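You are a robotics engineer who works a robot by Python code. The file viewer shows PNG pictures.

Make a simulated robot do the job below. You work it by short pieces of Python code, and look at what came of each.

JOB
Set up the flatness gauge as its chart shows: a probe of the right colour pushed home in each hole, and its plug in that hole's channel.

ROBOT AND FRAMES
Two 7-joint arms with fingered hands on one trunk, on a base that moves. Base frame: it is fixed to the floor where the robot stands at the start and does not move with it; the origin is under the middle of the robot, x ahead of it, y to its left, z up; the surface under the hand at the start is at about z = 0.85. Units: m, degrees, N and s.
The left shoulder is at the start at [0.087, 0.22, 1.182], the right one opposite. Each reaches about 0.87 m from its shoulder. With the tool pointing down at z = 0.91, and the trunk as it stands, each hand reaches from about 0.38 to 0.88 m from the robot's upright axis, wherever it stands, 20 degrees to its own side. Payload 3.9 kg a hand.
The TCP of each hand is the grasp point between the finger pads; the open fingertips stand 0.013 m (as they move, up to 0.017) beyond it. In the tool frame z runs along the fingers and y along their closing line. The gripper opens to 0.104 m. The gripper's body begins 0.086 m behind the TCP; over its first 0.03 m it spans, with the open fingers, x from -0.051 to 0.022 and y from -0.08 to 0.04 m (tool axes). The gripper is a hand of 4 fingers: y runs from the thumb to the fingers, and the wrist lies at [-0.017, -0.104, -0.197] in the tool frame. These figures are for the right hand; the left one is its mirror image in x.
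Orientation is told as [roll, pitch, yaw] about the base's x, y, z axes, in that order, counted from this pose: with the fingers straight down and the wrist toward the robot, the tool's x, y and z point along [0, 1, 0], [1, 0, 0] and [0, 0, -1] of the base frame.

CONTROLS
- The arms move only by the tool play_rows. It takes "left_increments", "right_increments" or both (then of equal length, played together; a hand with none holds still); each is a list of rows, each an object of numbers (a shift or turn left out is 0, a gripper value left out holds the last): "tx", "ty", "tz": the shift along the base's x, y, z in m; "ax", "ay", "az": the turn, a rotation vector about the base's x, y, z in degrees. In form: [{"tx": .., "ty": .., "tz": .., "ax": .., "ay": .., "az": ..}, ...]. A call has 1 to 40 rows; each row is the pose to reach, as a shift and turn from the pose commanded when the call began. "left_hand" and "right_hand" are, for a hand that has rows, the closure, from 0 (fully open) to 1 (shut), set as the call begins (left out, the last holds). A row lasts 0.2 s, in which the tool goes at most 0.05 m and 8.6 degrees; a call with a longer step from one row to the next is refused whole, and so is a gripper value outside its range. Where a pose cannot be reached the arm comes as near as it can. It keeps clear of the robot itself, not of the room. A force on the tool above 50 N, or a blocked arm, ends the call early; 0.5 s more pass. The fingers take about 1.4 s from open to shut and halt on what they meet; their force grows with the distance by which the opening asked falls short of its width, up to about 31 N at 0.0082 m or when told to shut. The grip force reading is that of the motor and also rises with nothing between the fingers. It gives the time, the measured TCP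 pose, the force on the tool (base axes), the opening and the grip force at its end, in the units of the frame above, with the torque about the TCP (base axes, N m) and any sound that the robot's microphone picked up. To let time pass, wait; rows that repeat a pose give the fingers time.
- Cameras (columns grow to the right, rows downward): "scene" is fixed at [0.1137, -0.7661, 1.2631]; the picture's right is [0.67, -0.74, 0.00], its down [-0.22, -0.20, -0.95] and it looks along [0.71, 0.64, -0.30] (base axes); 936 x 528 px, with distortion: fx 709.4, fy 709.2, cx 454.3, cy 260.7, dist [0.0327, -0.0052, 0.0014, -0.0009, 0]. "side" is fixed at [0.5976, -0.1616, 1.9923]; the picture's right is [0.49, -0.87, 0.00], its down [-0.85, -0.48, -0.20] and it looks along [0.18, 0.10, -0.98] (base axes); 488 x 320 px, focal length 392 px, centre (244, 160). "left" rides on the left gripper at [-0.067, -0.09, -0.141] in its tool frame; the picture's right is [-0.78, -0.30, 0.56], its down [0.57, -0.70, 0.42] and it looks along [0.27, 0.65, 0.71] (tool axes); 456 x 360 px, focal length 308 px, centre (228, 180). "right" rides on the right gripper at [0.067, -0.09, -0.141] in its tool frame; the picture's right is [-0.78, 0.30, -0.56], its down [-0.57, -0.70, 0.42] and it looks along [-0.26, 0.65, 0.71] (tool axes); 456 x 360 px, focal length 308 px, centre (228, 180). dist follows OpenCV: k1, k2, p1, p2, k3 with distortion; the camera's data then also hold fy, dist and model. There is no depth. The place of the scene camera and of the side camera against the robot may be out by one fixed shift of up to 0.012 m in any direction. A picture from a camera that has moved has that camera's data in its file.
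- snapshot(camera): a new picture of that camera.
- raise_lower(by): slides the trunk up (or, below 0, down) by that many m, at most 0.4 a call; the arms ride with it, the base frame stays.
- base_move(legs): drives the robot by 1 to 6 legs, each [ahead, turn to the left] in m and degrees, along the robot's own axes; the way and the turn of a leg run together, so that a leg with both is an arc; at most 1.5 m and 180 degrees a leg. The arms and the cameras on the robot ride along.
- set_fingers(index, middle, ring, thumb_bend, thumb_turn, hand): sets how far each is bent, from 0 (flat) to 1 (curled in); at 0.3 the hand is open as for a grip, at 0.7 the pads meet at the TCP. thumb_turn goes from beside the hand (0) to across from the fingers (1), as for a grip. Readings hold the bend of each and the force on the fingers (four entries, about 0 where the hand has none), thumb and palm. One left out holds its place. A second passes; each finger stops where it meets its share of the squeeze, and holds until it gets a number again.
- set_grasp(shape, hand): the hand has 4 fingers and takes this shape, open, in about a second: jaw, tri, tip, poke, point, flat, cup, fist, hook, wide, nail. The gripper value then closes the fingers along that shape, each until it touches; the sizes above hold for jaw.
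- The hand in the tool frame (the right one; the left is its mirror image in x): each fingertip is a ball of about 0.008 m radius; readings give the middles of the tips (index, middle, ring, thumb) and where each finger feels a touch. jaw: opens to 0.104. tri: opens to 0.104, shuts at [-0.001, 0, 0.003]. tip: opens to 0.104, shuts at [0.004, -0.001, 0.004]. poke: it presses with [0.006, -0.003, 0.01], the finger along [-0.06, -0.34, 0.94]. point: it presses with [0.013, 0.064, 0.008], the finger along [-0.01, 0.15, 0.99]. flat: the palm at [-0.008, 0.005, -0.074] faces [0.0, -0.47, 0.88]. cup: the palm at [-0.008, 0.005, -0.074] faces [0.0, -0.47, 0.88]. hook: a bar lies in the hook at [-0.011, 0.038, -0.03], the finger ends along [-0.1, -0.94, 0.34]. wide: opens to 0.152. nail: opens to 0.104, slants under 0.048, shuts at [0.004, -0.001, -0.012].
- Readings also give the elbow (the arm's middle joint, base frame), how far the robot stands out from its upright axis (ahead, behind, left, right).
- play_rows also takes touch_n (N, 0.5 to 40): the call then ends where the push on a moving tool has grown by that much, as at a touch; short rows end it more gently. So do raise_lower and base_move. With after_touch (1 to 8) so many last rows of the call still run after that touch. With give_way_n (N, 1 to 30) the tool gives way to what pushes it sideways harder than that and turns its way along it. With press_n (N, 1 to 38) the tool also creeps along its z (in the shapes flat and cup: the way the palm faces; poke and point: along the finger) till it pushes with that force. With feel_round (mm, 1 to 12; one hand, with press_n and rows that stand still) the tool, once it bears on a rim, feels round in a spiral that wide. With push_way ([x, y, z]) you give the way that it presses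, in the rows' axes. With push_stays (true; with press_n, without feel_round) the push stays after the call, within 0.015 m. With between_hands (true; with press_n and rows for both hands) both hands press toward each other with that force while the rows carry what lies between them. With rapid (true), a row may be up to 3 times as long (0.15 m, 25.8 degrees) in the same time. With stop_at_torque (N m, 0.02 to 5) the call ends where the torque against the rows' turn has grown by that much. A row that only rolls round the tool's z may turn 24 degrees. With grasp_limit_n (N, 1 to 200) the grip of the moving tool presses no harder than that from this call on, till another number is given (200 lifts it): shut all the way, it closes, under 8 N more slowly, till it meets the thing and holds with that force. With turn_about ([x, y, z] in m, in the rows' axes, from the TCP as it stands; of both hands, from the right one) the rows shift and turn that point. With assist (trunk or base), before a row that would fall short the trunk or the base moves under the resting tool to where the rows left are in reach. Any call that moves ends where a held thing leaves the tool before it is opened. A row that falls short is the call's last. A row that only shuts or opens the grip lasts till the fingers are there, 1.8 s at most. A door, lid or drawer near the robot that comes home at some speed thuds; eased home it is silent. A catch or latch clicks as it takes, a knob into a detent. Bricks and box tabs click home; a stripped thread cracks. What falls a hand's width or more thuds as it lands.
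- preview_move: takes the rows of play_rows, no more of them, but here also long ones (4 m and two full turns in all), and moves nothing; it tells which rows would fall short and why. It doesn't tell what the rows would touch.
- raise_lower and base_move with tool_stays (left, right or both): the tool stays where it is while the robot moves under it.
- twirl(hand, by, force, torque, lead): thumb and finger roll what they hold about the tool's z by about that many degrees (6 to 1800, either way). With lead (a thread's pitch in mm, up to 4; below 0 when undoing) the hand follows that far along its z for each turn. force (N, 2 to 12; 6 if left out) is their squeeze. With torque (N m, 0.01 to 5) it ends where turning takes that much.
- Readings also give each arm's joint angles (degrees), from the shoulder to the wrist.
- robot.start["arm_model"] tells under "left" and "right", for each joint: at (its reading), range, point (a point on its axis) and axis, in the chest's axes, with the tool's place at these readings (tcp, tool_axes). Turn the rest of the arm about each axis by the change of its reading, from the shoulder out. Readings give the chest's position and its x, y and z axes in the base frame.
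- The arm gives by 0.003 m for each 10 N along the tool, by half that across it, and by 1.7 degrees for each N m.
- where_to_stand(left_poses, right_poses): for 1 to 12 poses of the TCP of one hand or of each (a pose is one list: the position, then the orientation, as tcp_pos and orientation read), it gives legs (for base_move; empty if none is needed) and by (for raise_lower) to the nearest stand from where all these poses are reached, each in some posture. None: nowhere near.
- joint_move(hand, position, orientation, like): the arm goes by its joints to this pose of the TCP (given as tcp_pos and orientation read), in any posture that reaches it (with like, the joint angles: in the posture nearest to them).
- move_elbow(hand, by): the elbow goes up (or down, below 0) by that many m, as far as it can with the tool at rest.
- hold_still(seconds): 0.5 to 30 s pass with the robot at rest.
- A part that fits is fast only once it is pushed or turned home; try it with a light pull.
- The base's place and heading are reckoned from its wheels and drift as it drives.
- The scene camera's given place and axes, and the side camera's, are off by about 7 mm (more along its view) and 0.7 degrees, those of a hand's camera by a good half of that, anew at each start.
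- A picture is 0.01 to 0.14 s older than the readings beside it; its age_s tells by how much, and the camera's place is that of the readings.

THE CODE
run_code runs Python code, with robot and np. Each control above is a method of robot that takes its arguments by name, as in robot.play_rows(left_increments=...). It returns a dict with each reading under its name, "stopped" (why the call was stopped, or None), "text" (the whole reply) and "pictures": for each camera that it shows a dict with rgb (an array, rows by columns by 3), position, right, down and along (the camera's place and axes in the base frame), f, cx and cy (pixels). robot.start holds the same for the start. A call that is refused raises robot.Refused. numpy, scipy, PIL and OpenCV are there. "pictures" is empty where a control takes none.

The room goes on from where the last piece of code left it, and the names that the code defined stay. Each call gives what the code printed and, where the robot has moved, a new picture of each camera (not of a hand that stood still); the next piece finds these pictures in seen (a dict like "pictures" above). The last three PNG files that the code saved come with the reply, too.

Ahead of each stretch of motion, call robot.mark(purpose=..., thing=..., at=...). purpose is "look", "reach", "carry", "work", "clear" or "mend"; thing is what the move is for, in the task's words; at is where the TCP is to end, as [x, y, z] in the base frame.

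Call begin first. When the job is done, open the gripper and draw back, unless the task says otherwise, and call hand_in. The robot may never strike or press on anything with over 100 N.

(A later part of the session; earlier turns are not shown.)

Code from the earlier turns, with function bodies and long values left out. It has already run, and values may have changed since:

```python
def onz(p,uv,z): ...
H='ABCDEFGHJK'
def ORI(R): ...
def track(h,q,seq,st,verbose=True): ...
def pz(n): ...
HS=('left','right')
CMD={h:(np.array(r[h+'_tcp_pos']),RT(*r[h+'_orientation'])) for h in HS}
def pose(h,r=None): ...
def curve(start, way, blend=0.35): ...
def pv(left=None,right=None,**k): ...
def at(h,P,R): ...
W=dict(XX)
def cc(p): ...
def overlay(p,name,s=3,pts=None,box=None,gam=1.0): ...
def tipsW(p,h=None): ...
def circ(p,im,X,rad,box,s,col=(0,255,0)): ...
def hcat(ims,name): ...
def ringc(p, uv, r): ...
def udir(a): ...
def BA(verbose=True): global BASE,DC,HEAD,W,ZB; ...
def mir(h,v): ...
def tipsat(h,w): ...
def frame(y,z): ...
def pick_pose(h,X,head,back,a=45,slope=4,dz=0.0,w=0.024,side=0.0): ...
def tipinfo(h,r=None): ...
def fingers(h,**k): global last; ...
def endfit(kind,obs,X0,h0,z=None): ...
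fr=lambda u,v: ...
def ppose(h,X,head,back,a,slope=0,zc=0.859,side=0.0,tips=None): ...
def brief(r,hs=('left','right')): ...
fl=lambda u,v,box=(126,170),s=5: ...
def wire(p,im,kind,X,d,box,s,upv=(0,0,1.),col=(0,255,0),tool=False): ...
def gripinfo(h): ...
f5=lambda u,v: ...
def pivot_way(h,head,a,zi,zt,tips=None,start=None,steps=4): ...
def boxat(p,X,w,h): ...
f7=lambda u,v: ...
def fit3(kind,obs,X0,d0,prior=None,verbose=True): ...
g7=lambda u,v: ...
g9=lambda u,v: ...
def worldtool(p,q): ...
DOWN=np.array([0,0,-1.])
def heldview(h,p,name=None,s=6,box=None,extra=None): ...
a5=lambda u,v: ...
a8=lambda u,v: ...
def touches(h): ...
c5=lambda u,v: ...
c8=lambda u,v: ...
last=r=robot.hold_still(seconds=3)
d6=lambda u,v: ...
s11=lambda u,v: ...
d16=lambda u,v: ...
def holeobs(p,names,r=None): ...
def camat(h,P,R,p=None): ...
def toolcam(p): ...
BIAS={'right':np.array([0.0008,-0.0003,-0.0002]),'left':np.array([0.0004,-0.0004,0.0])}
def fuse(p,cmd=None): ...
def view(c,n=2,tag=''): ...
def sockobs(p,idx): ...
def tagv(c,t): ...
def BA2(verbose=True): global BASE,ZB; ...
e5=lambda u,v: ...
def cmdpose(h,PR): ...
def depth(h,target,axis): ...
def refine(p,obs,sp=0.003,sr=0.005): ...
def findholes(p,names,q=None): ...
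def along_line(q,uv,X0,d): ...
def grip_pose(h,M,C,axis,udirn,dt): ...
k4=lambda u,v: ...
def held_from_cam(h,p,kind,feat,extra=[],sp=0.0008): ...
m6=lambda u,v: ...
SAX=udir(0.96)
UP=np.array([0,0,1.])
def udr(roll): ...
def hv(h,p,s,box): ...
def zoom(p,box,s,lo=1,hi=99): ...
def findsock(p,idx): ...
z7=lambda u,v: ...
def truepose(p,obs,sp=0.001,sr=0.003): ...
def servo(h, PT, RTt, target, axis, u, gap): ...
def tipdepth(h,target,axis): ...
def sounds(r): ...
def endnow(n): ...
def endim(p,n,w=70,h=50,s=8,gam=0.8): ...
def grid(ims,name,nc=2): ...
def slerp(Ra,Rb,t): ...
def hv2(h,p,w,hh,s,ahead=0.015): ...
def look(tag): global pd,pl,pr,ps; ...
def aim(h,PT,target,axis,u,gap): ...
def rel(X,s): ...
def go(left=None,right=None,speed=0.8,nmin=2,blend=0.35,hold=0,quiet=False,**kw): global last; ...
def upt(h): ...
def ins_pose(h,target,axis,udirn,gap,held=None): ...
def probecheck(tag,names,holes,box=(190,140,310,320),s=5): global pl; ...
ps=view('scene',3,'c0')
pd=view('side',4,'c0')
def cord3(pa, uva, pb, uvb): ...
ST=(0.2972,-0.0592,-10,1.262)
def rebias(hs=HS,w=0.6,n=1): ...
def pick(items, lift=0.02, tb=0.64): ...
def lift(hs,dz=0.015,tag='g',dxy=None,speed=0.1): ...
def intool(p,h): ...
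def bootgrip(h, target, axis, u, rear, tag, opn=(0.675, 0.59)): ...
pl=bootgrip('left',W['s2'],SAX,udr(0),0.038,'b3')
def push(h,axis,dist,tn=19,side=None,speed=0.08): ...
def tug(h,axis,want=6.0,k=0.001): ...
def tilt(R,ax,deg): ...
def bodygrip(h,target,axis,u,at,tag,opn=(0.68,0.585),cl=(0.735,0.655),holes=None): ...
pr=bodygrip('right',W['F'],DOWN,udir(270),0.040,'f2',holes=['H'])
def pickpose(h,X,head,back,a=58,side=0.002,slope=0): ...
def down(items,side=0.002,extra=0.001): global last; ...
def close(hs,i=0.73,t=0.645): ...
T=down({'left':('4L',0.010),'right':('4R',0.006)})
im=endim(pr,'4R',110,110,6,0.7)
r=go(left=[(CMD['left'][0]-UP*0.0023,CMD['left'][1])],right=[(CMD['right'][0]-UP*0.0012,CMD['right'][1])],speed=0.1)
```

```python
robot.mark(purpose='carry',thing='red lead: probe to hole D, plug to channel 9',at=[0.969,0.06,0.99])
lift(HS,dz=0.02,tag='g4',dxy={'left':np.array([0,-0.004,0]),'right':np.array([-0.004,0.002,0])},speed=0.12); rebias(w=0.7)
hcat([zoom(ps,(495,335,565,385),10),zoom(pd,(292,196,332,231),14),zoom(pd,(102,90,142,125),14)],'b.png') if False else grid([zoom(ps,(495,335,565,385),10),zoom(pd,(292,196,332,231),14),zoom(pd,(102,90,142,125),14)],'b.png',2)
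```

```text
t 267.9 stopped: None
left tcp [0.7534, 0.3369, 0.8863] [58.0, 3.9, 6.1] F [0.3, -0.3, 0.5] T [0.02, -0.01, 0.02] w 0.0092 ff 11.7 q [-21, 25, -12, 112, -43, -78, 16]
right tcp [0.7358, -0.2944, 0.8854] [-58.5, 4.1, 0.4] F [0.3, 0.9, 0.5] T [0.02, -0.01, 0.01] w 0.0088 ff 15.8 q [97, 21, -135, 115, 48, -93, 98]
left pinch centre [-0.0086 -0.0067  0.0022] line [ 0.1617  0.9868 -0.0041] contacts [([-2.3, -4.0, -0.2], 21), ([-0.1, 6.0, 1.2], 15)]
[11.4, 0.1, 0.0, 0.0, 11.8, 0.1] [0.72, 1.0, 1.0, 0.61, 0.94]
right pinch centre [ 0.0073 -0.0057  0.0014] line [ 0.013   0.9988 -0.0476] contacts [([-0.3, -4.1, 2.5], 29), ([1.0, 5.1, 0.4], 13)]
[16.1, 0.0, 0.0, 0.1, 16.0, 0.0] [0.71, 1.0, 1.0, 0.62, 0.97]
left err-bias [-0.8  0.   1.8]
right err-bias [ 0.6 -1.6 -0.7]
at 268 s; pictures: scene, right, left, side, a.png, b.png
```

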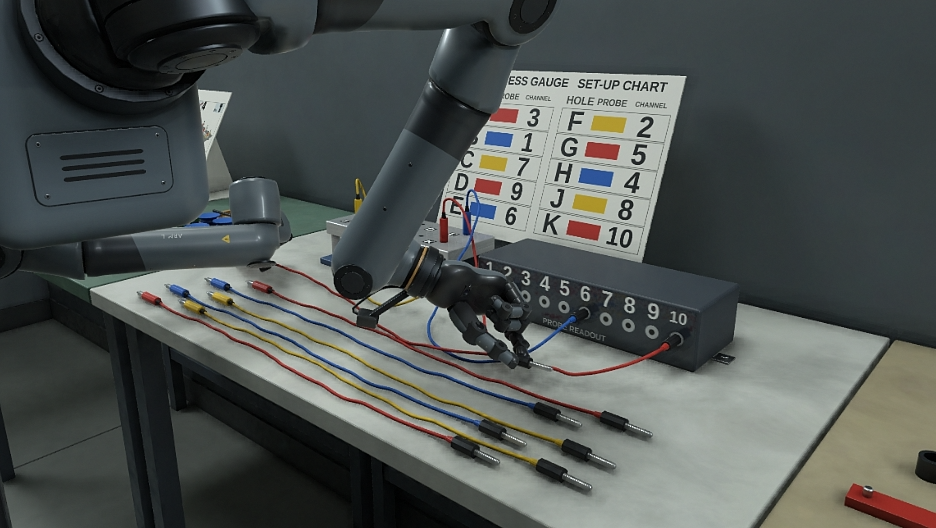

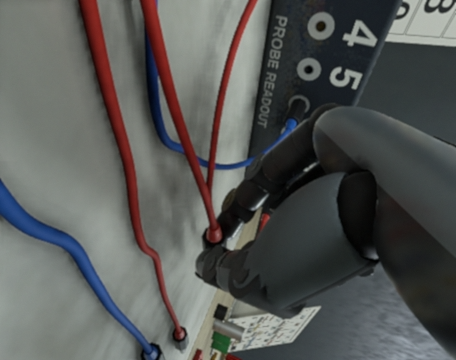

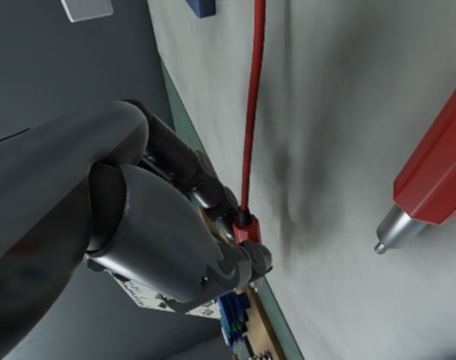

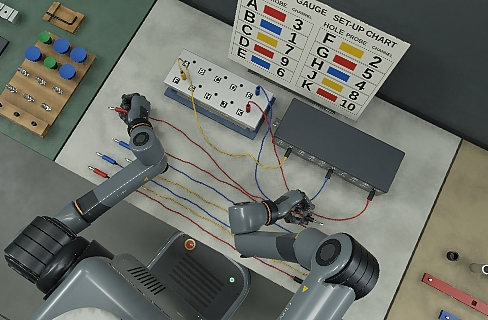

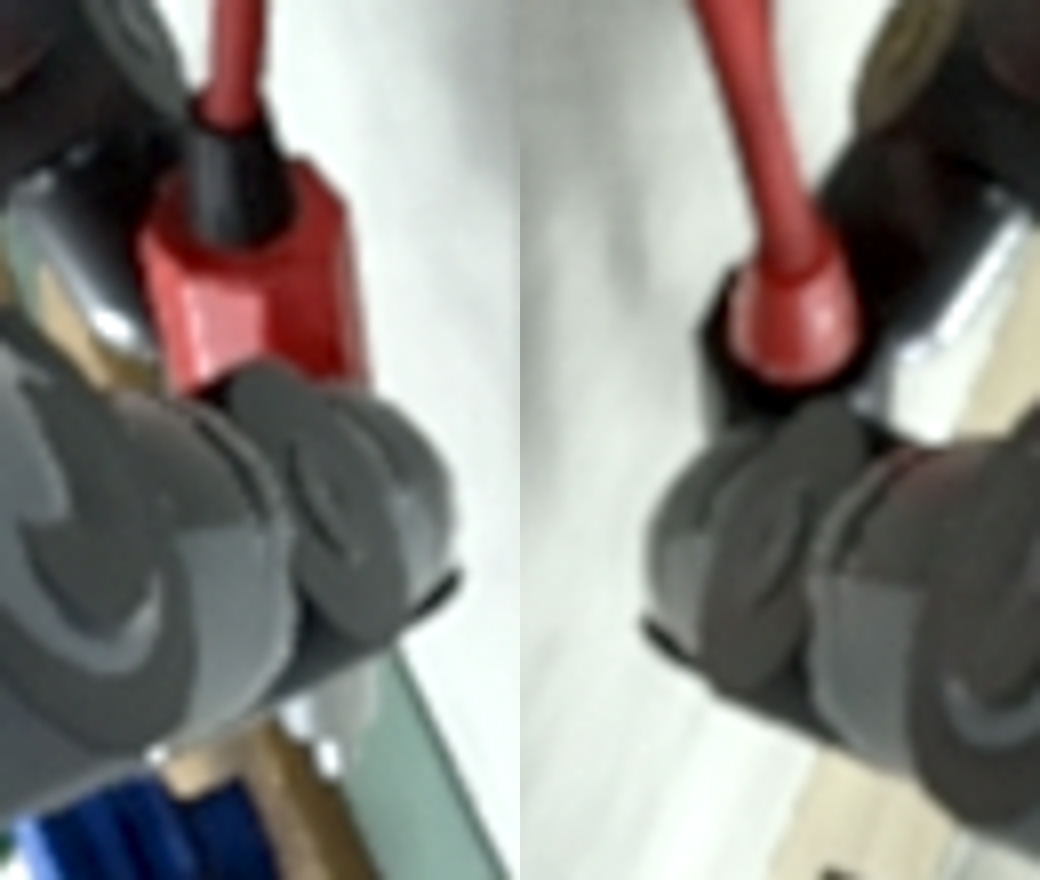

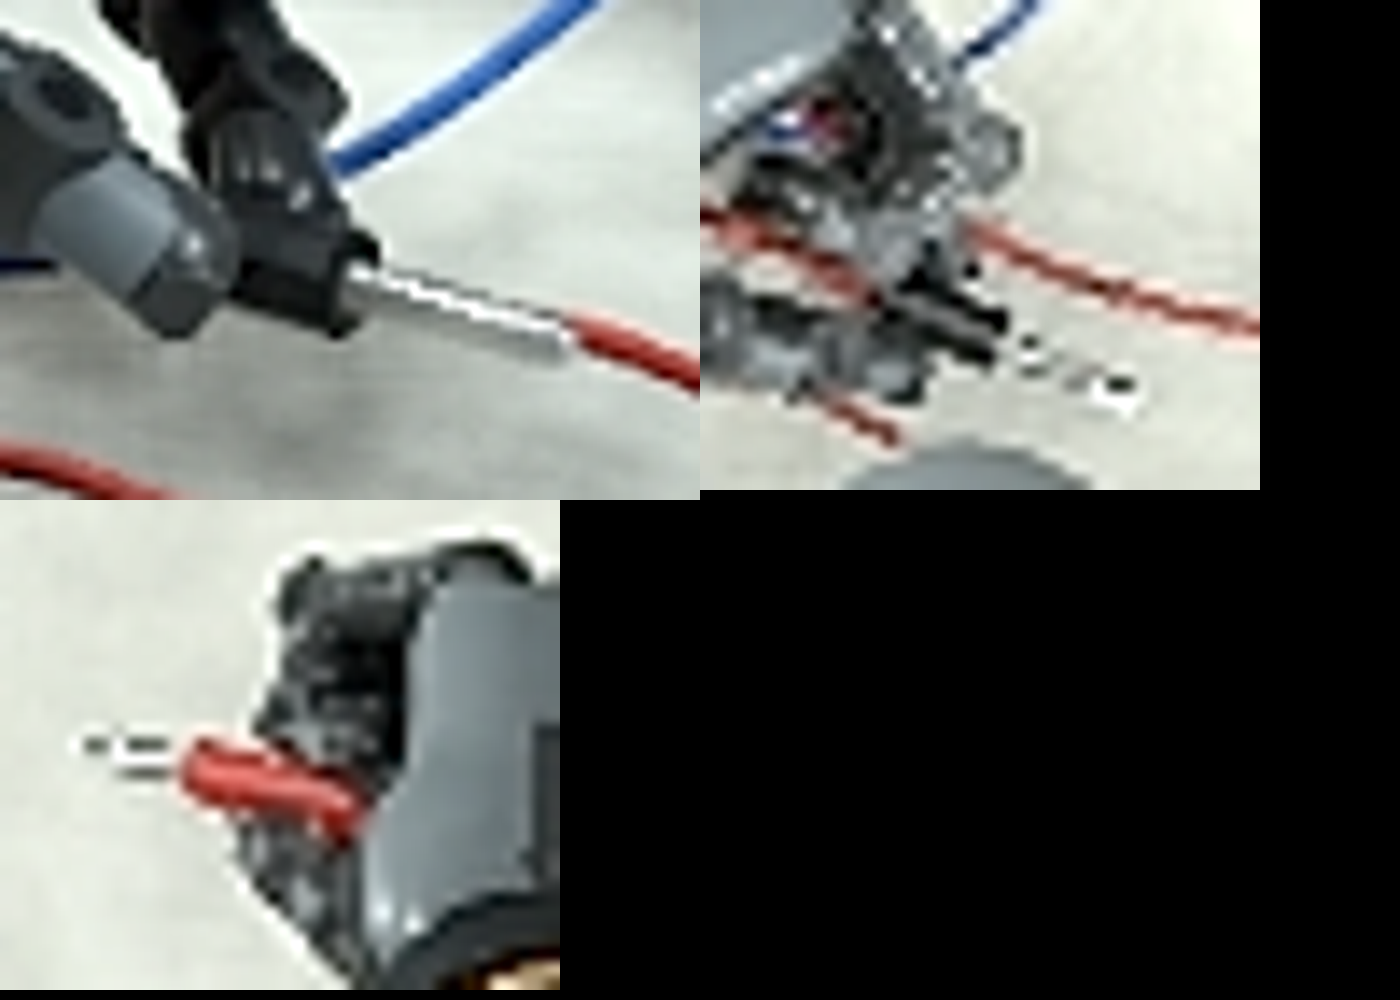

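```python
look('g4b')
held_from_cam('left',pl,'probe',[('rear',(245.4,221.9),0.7),('boot',(243.75,209),1.2),('tip',(256.5,290.6),0.7)],extra=[(intool(pd,'left'),'front',(115.4,108.9),0.7),(intool(pd,'left'),'tip',(107.9,107.5),0.8)],sp=0.0015)
held_from_cam('right',pr,'plug',[('rear',(214.1,236.9),0.7),('boot',(214,226.25),1.2)],extra=[(intool(ps,'right'),'front',(530.8,363.4),0.7),(intool(ps,'right'),'tip',(551.8,369.3),0.7),(intool(pd,'right'),'front',(313.6,220.3),0.6),(intool(pd,'right'),'tip',(323.2,224.4),0.6)],sp=0.0015)
uD=udir(98)
PD,RD=cmdpose('left',ins_pose('left',W['D'],DOWN,uD,0.010)); P9,R9=cmdpose('right',ins_pose('right',W['s9'],SAX,udr(-5),0.008))
Pl,Rl=CMD['left']; Pr,Rr=CMD['right']; print(PD,ORI(RD),P9,ORI(R9))
wl=[(np.array([0.755,0.29,0.97]),slerp(Rl,RD,0.15)),(np.array([0.80,0.12,1.06]),slerp(Rl,RD,0.7)),(np.array([0.87,0.055,1.08]),slerp(Rl,RD,0.95)),(PD+UP*0.07,RD),(PD,RD)]
wr=[(Pr+np.array([0.0,0.003,0.03]),slerp(Rr,R9,0.12)),(np.array([0.775,-0.335,0.935]),slerp(Rr,R9,0.6)),(P9-SAX*0.012+UP*0.015,slerp(Rr,R9,0.97)),(P9,R9)]
pv(left=wl,right=wr,speed=0.7)
q=track('right',last['right_joint angles'],[(str(i),*w) for i,w in enumerate(wr)]+[('home',P9+SAX*0.04,R9)],ST)
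```

```text
probe [-0.008  -0.0067  0.0075] [ 0.4877 -0.1668  0.8569] [ 0.1  0.2 -0.4 -0.3 -0.1 -0.1  0.6  0.5 -0.8 -0.1  0.6 -0.1 -0.3]
pinch along -5.0 off [ 1.9 -0.2 -1.1] tilt 60.4
plug [ 0.0067 -0.0045  0.0071] [-0.5331  0.1138  0.8384] [ 0.2 -0.9 -0.1  1.2 -0.1 -0.2  0.2 -0.1 -0.1  0.9 -0.2  0.4 -0.8  0.  -0.5]
pinch along -5.1 off [-2.2  0.  -1.4] tilt 57.5
[0.9675 0.0667 0.9907] [-29.6446  -9.6026   7.6161] [ 0.8274 -0.3813  0.8957] [-58.1248   5.0248  84.3995]
rows 21
every row is in reach
left fingertips at the last pose, as now bent (base frame): [[0.978, 0.059, 0.993], [0.953, 0.1, 1.031], [0.949, 0.119, 1.026], [0.955, 0.052, 0.991]]
right fingertips at the last pose, as now bent (base frame): [[0.832, -0.376, 0.891], [0.791, -0.381, 0.938], [0.797, -0.383, 0.957], [0.83, -0.399, 0.893]]
     0 [  84   37 -126  123   24 -103   82] err 0.000 jump   2 elbow [ 0.61 -0.42  1.26]
     1 [  55   75 -103  126  -28  -55   45] err 0.000 jump   6 elbow [ 0.44 -0.56  1.24]
     2 [  67   81 -103  101 -122  -15  132] err 0.000 jump  30 elbow [ 0.44 -0.57  1.29]
     3 [  75   75 -115   95 -120  -21  133] err 0.000 jump   2 elbow [ 0.47 -0.55  1.29]
  home [  80   68 -119   87 -120  -22  139] err 0.000 jump   0 elbow [ 0.5  -0.53  1.29]
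at 268 s; pictures: scene, side
```

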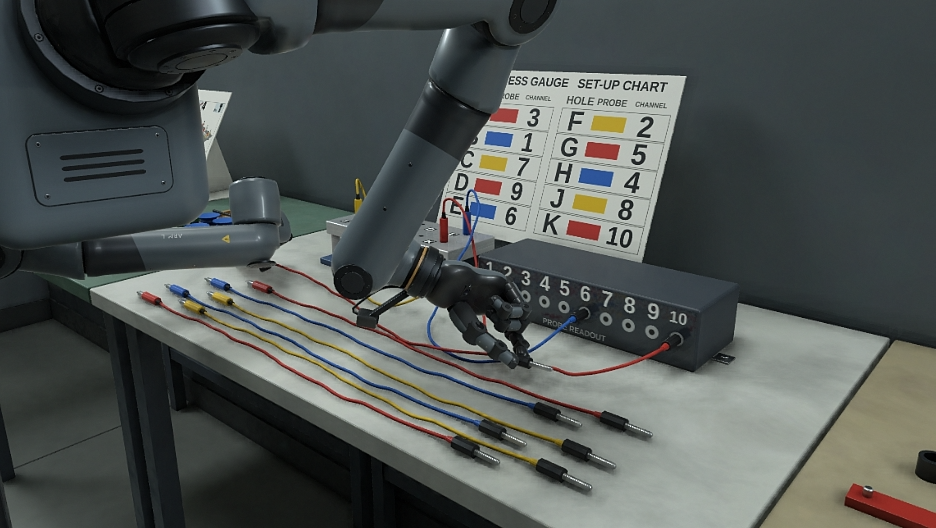

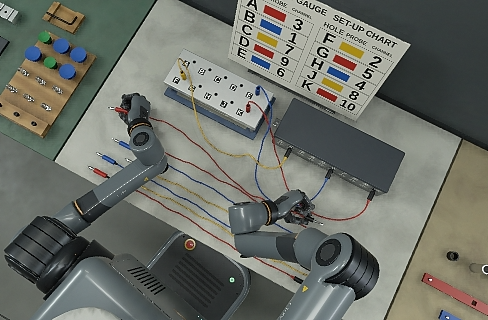

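```python
wl=[(np.array([0.755,0.29,0.96]),slerp(Rl,RD,0.15)),(np.array([0.795,0.12,1.03]),slerp(Rl,RD,0.75)),(np.array([0.86,0.07,1.035]),slerp(Rl,RD,0.97)),(PD+UP*0.035,RD),(PD,RD)]
robot.mark(purpose='carry',thing='red lead: probe to hole D, plug to channel 9',at=PD.tolist())
r=go(left=wl,right=wr,speed=0.65)
for h in HS: gripinfo(h); print(r[h+'_finger forces'])
rebias(w=0.5); look('i4')
def insview():
    grid([hv2('left',pl,110,110,5,0.025),hv2('left',pd,46,46,12),hv2('left',ps,70,70,8,0.025),hv2('right',pr,110,110,5,0.025),hv2('right',pd,46,46,12),hv2('right',ps,70,70,8)],'a.png',3)
    hcat([zoom(pl,(215,200,275,310),8),zoom(pr,(180,200,240,310),8)],'b.png')
insview()
```

```text
t 272.6 stopped: None
left tcp [0.9724, 0.065, 0.99] [-29.8, -10.0, 8.1] F [0.1, -0.9, -0.1] T [0.04, -0.04, 0.0] w 0.0087 ff 10.9 q [12, 13, 0, 108, 18, -64, 34]
right tcp [0.8338, -0.3827, 0.8997] [-58.2, 5.1, 84.3] F [0.3, -0.5, 0.2] T [0.0, 0.02, -0.01] w 0.0079 ff 15.4 q [82, 72, -124, 93, -112, -25, 129]
left pinch centre [-0.0086 -0.0067  0.0022] line [ 0.1617  0.9868 -0.0041] contacts [([-2.3, -4.1, -0.6], 21), ([-2.4, 4.4, 3.1], 48)]
[11.1, 0.0, 0.0, 0.0, 10.8, 0.0]
right pinch centre [ 0.0073 -0.0057  0.0014] line [ 0.013   0.9988 -0.0476] contacts [([0.8, -3.9, 2.3], 30), ([1.2, 5.8, 1.2], 18)]
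[15.0, 0.0, 0.0, 0.1, 15.1, 0.1]
left err-bias [-1.5 -0.1 -0.7]
right err-bias [0.8 0.  0.6]
at 273 s; pictures: scene, right, left, side, a.png, b.png
```

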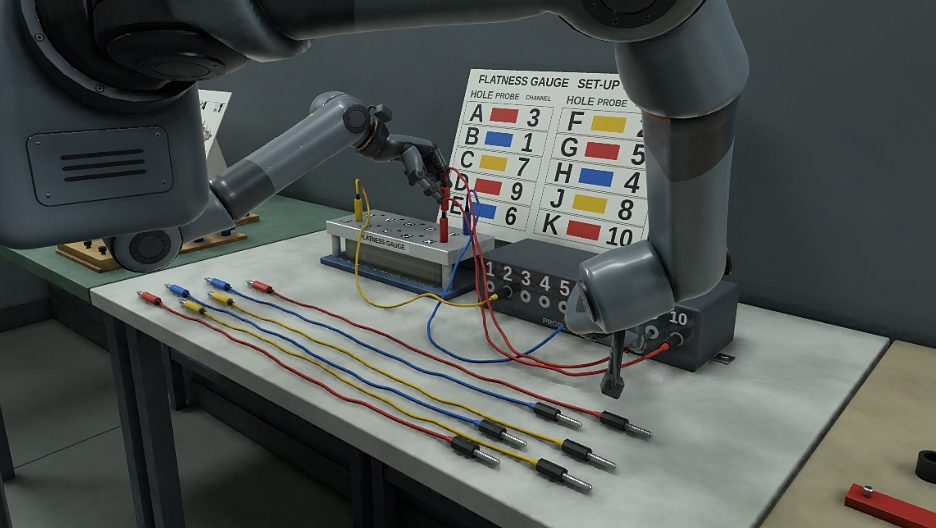

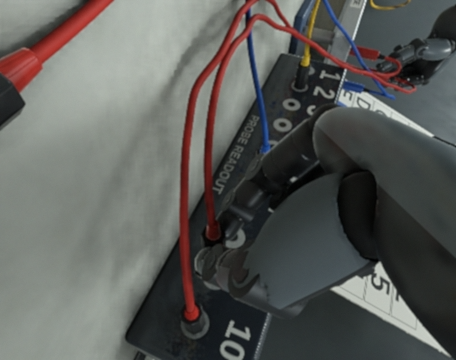

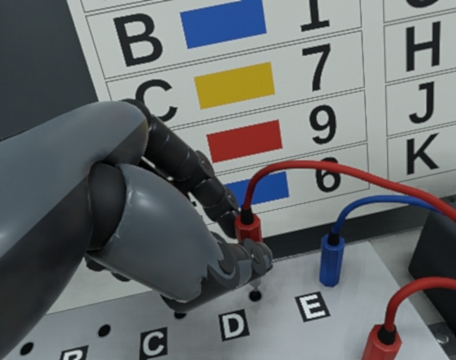

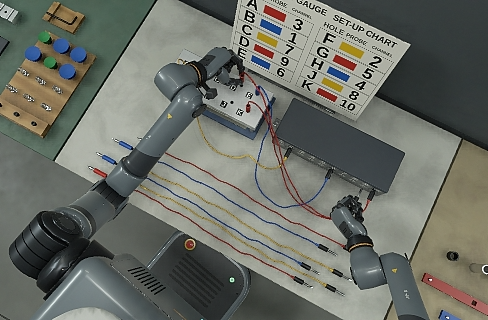

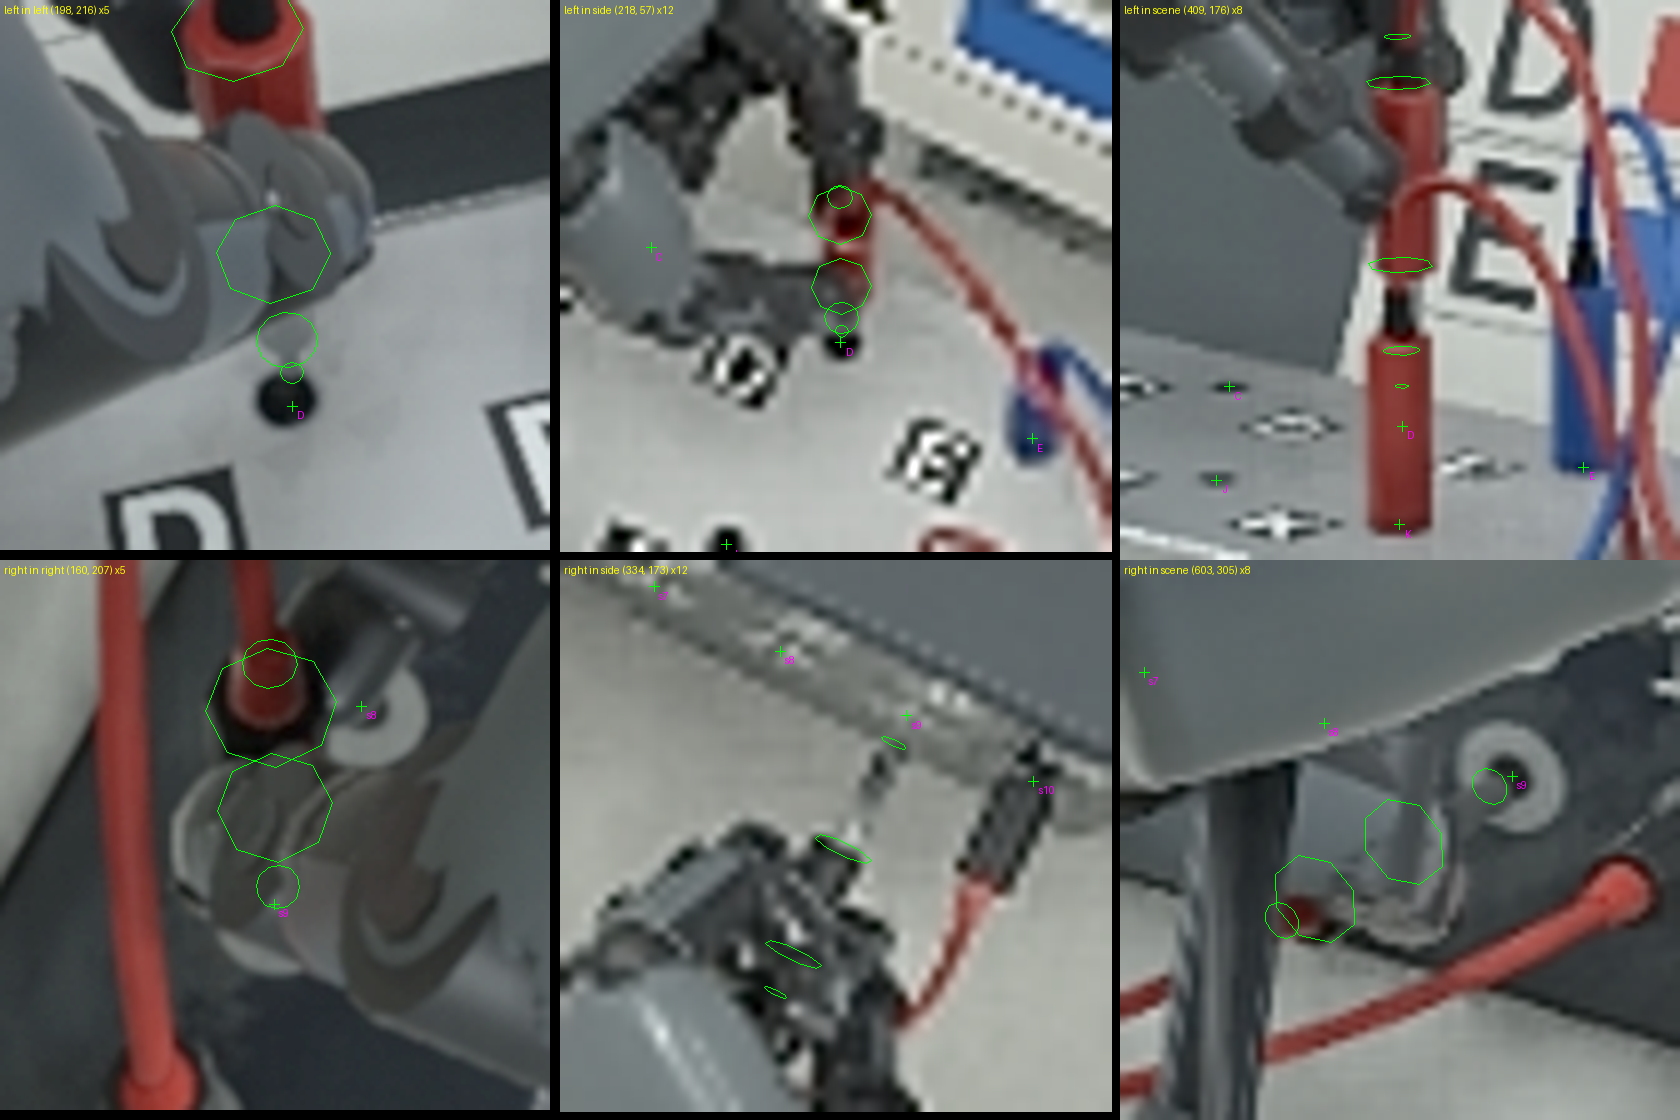

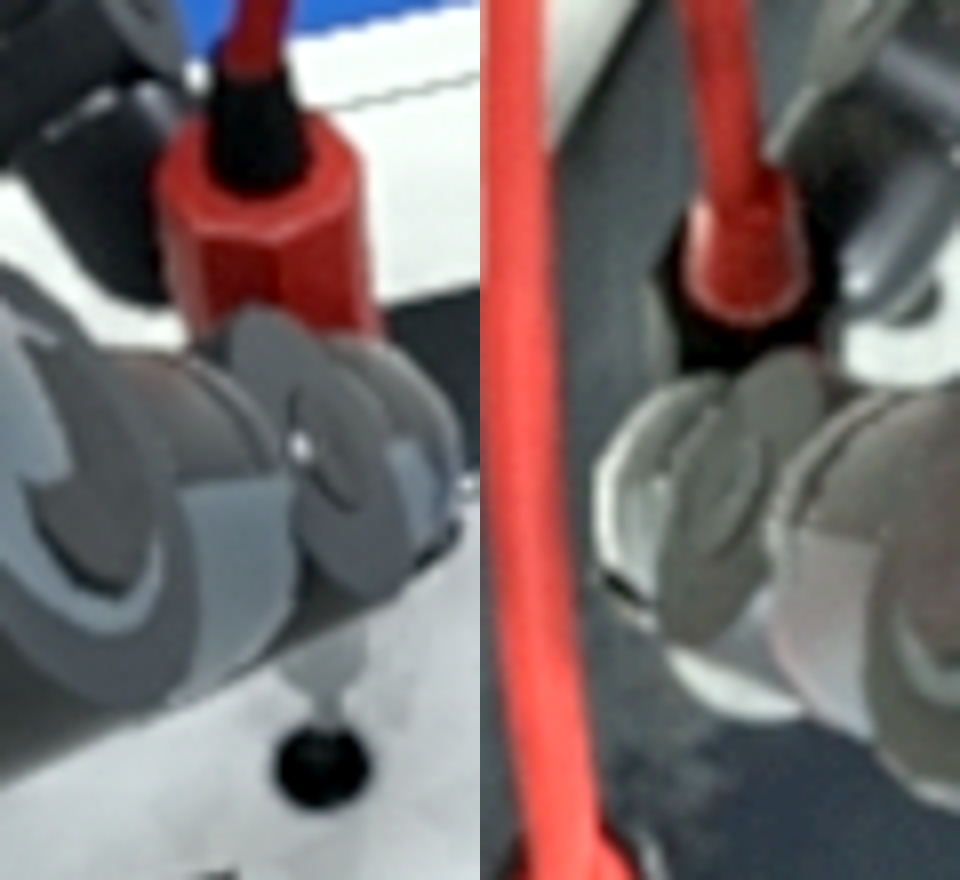

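```python
held_from_cam('left',pl,'probe',[('rear',(247.5,221.25),0.7),('boot',(246.5,207.75),1.2),('tip',(255.75,291),0.6)],extra=[(intool(ps,'left'),'front',(409+(1408-1120)/8,176+280/8),0.8)],sp=0.003)
o=findholes(pl,['B']); o['D']=np.array([255.25,296]); PT=truepose(pl,o)
AD=aim('left',PT,W['D'],DOWN,uD,0.003)
hcat([zoom(ps,(618,318,668,358),16),zoom(pd,(346,178,376,208),18)],'a.png')
```

```text
probe [-0.0075 -0.0049  0.0109] [ 0.5123 -0.1836  0.8389] [ 0.2  0.1 -0.3  0.1 -0.   0.1  0.  -0.5  0.6 -0.8 -0.6]
pinch along -7.7 off [ 2.9 -2.5 -2.3] tilt 58.6
refine [ 0.6  0.7  0.1 -1.3  0.5 -2.6] res 0.4
left tip gap 5.5 off [ 0.2 -0.9  0. ] axis err 1.7 move [-1.   2.2 -2.8] true-cmd [ 4.8 -2.7 -1.6]
at 273 s; pictures: a.png
```

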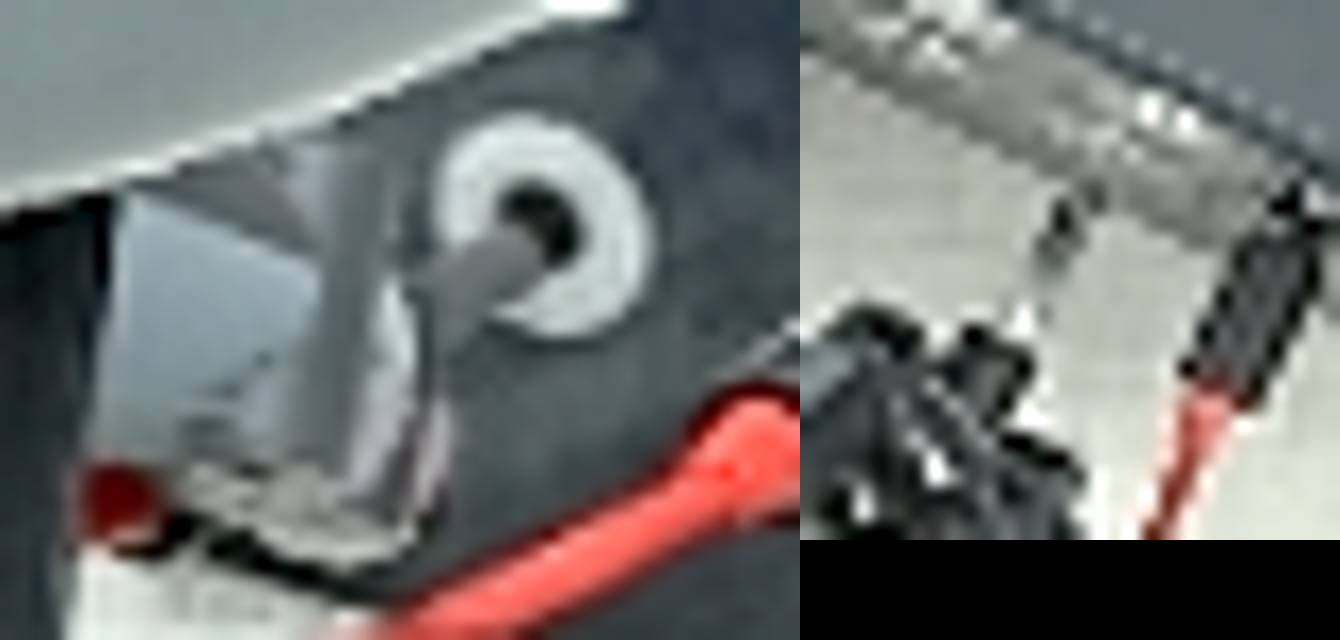

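```python
held_from_cam('right',pr,'plug',[('rear',(213.25,234.4),0.7),('boot',(212.25,224.4),1.2)],extra=[(intool(ps,'right'),'tip',(650.3,333.8),0.5),(intool(ps,'right'),'rear',(626.4,349.25),0.8),(intool(pd,'right'),'tip',(362,188.6),0.5)],sp=0.002)
A9=aim('right',pr['pose'],W['s9'],SAX,udr(-5),0.003); P9true=pr['pose']
def start(h,A,target,axis,dist=0.022,tn=3.5):
    r=go(**{h:[A,(A[0]+axis*dist,A[1])]},speed=0.12,touch_n=tn,blend=0.05,hold=1); depth(h,target,axis); print(r[h+'_finger forces']); gripinfo(h); return r
robot.mark(purpose='work',thing='red probe into hole D',at=(AD[0]+DOWN*0.03).tolist())
r=start('left',AD,W['D'],DOWN)
look('d1'); hcat([hv2('left',pl,110,110,6,0.015),hv2('left',ps,60,70,9,0.015)],'a.png')
```

```text
plug [ 0.0078 -0.0047  0.0065] [-0.5503  0.0739  0.8317] [-0.4 -0.3  0.2  0.3 -0.3 -0.1  0.2 -1.2  0.5  0.6 -0.9 -0.  -0.6]
pinch along -4.0 off [-2.8 -0.  -1.8] tilt 56.5
right tip gap 8.6 off [ 0.  -1.7  0.9] axis err 2.6 move [5.6 0.  0. ] true-cmd [ 6.1 -1.2  4. ]
t 274.6 stopped: None
left tcp [0.9717, 0.0664, 0.9663] [-31.2, -10.7, 8.1] F [0.8, 0.4, 2.2] T [0.0, -0.02, -0.02] w 0.0087 ff 11.3 q [10, 13, 0, 106, 19, -59, 32]
tip in by 17.0 mm, off [0.6 0.4 0. ]
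[11.5, 0.1, 0.0, 0.0, 11.0, 0.0]
left pinch centre [-0.0089 -0.0065  0.0022] line [ 0.1888  0.9819 -0.0126] contacts [([-2.6, -4.2, 0.3], 21), ([-0.4, 6.0, 0.9], 17)]
at 275 s; pictures: scene, left, side, a.png
```

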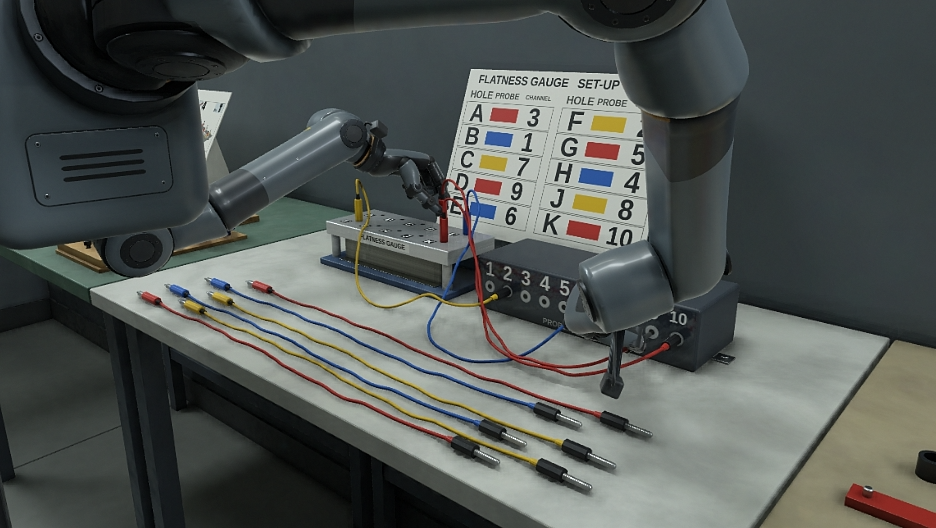

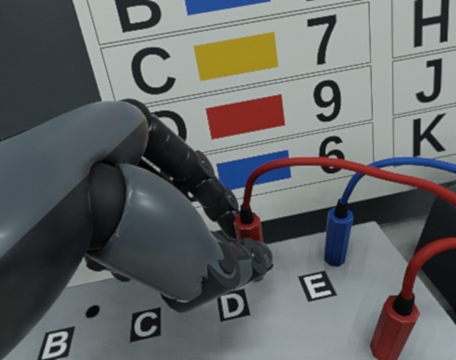

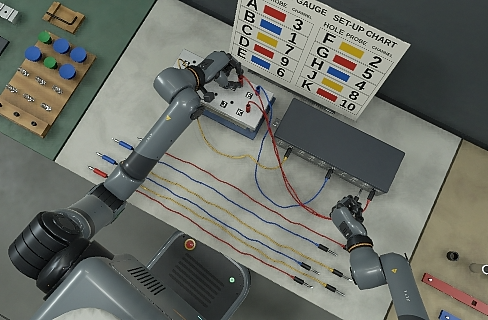

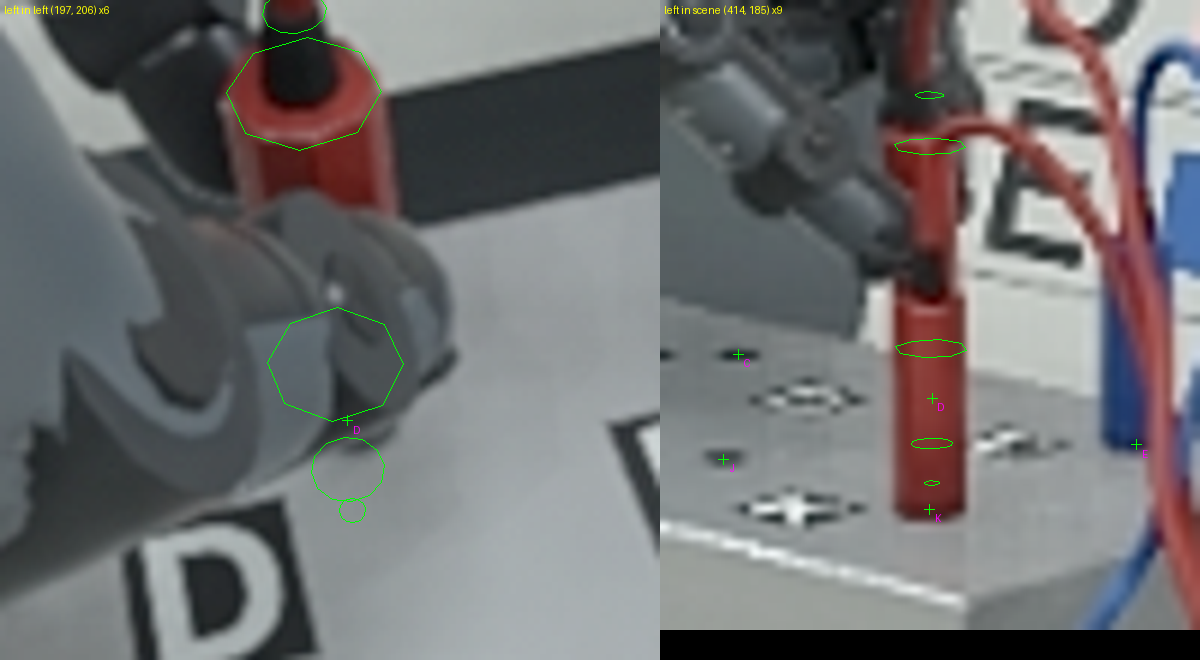

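```python
pl=bodygrip('left',W['D'],DOWN,uD,0.042,'d2',holes=['B']); overlay(pl,'a.png',5,pts={k:W[k] for k in H},box=(170,170,320,320),gam=0.8)
t=np.array(last['left_finger forces']); print(t)
if min(t[0],t[4])>10 and last['left_grip_width']>0.0088: r=push('left',DOWN,0.027,tn=12.5)
```

```text
left w 0.0207 ff 0.0 bend [0.68, 1.0, 1.0, 0.59, 0.96] F [-0.3, -0.2, 0.4] stopped None
left index [0.9822 0.0594 0.9674] thumb [0.9472 0.0569 0.9612] tool [-0.008   0.0105  0.0041] [-0.0061 -0.025   0.0027] forces [0.1, 0.0, 0.0, 0.0, 0.0, 0.0] {}
left err-bias [-1.3 -0.3 -0.6]
refine [-0.1  0.1 -0.1 -0.2 -0.3  0. ] res 0.0
true-cmd [ 4.9 -1.5 -0.8] bias [ 4.7 -1.8 -0.8]
left w 0.0074 ff 14.8 bend [0.72, 1.0, 1.0, 0.65, 0.97] F [-0.2, 0.2, -0.1] stopped None
left index [0.9808 0.057  0.9726] thumb [0.9587 0.0529 0.9696] tool [-0.0069  0.0052  0.0012] [-0.0061 -0.0173  0.0042] forces [14.4, 0.0, 0.1, 0.0, 15.0, 0.0] {'left_touch': [[-0.009, 0.0013, 0.0015], None, None, [-0.0086, -0.0117, 0.0054]]}
left pinch centre [-0.0065 -0.006   0.0027] line [-0.0352  0.9906 -0.1321] contacts [([-2.1, -3.9, 0.3], 30), ([-2.5, 5.6, 1.2], 29)]
0 along,side,up [-43.2 -11.1   1.5]
3 along,side,up [-40.1  11.4   0.4]
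[14.4  0.   0.1  0.  15.   0. ]
at 278 s; pictures: scene, left, side, a.png
```

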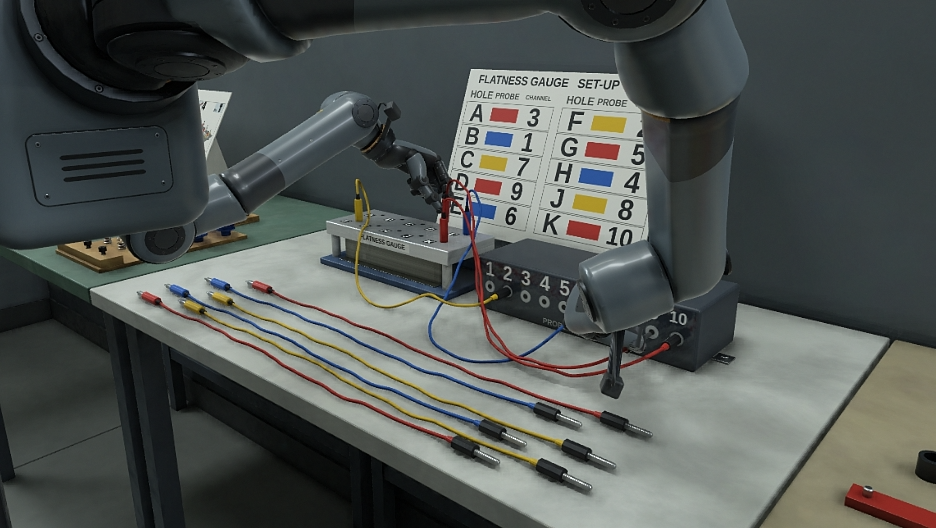

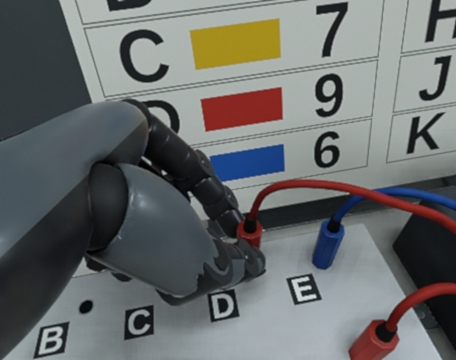

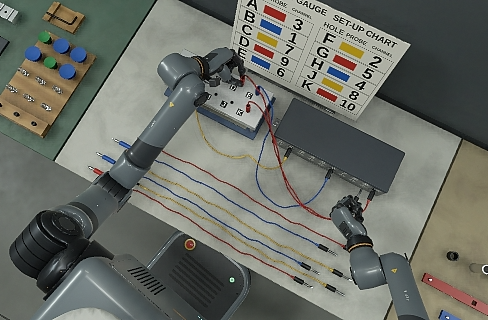

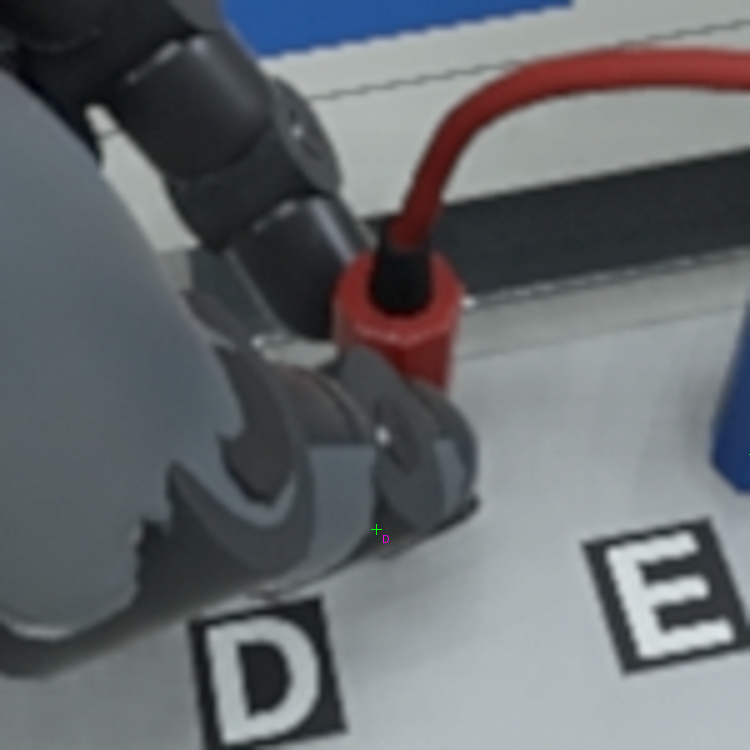

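```python
top=np.array(onz(cc(pl),(170+400/5,170+288/5),0.9835)).ravel(); print('top off',np.round(1000*(top-W['D']),1))
sh=-(top-W['D'])*0.8; sh[2]=0; P0,R0=CMD['left']
r=go(left=[(P0+sh,R0),(P0+sh+DOWN*0.027,R0)],speed=0.08,touch_n=11.5,hold=1,blend=0.05); print(r['left_finger forces'],'cmd',np.round(1000*(CMD['left'][0]-P0),1)); gripinfo('left')
im,PT=probecheck('d3','DEK',['B'],box=(190,170,400,360),s=4); im.save('a.png')
```

```text
top off [ 1.8 -3.9 53.5]
t 279.8 stopped: stopped in row 6 (left hand): the held thing left the tool; the commanded pose is now the measured one
left tcp [0.9741, 0.0695, 0.9593] [-31.8, -0.4, 8.4] F [0.1, 0.7, 0.4] T [-0.04, 0.02, -0.01] w 0.006 ff 0.9 q [15, 14, 2, 102, 24, -69, 36]
[0.8, 0.0, 0.0, 0.0, 0.5, 0.1] cmd [  0.5   7.4 -11.4]
left pinch centre [-0.0075 -0.0093  0.0023] line [ 0.0435  0.9855 -0.1642] contacts [([-3.3, -3.9, 4.6], 46), ([-4.7, 6.8, 3.0], 47)]
refine [ 0.3  0.3  0.  -0.5  0.6 -0.4] res 0.1
true-cmd [ 4.9 -2.5 -0.8]
0 [ 6.7  8.8 32.5]
3 [-13.1   3.3  29.9]
at 280 s; pictures: scene, left, side, a.png
```

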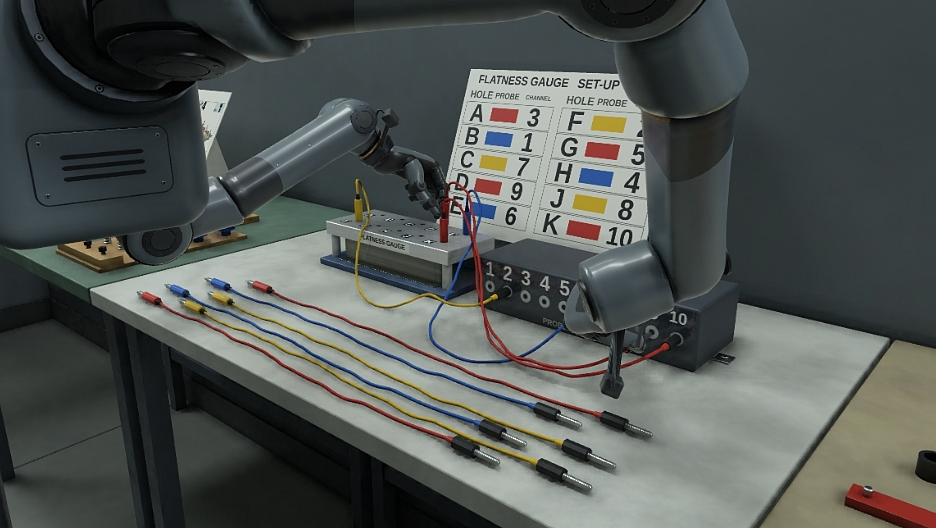

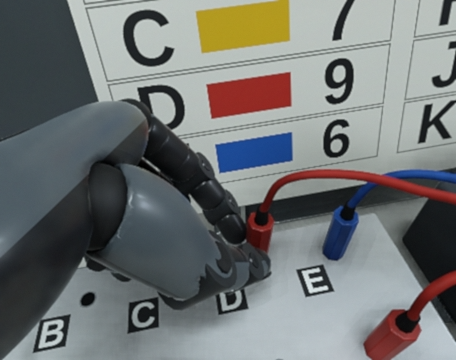

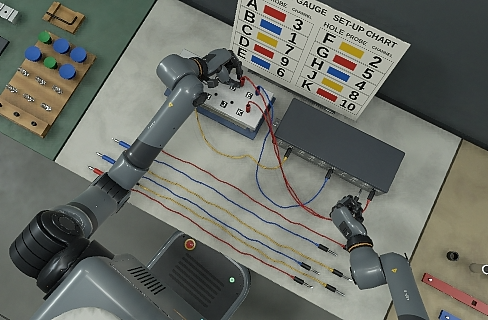

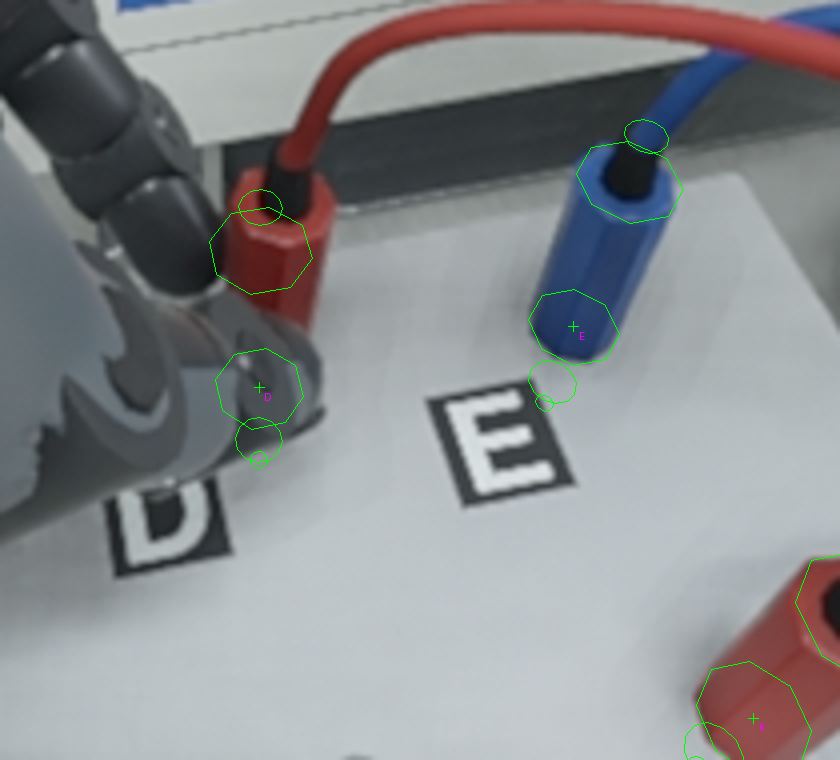

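```python
q=dict(pl); q.update(camat('left',*PT,pl))
top=np.array(onz(cc(q),(260.75,221.25),0.9795)).ravel(); off=top-W['D']; off[2]=0; print('top off',np.round(1000*off,1))
BIAS['left']=PT[0]-CMD['left'][0]
robot.mark(purpose='mend',thing='new hold on the red probe in hole D',at=(CMD['left'][0]+np.array([0,-0.008,0.008])).tolist())
pl=bodygrip('left',W['D']+off*np.array([0.3,0.9,0]),DOWN,uD,0.039,'d4'); overlay(pl,'a.png',5,pts={k:W[k] for k in H},box=(170,170,320,320),gam=0.8)
```

```text
top off [ 0.1 -3.   0. ]
left w 0.0218 ff 0.0 bend [0.67, 1.0, 1.0, 0.58, 0.96] F [-0.4, 1.2, -0.3] stopped None
left index [0.9845 0.0612 0.9611] thumb [0.9471 0.0569 0.9618] tool [-0.008   0.0114  0.0046] [-0.0075 -0.0262  0.0031] forces [0.0, 0.1, 0.1, 0.0, 0.1, 0.0] {}
left err-bias [-2.2  0.1  1.4]
left w 0.0094 ff 14.8 bend [0.71, 1.0, 1.0, 0.65, 0.97] F [-2.0, -0.5, -0.3] stopped None
left index [0.9809 0.054  0.973 ] thumb [0.9557 0.0502 0.9681] tool [-0.0071  0.0076 -0.0002] [-0.0049 -0.0179  0.004 ] forces [14.3, 0.0, 0.1, 0.0, 15.6, 0.0] {'left_touch': [[-0.0074, 0.0019, 0.0007], None, None, [-0.006, -0.0115, 0.0043]]}
left pinch centre [-0.006  -0.0052  0.0019] line [-0.0848  0.9831 -0.1619] contacts [([-0.3, -5.7, 0.9], 8), ([-1.1, 6.4, 0.3], 13)]
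0 along,side,up [-41.9 -12.6   1.5]
3 along,side,up [-37.1  12.9   1.1]
at 284 s; pictures: scene, left, side, a.png
```

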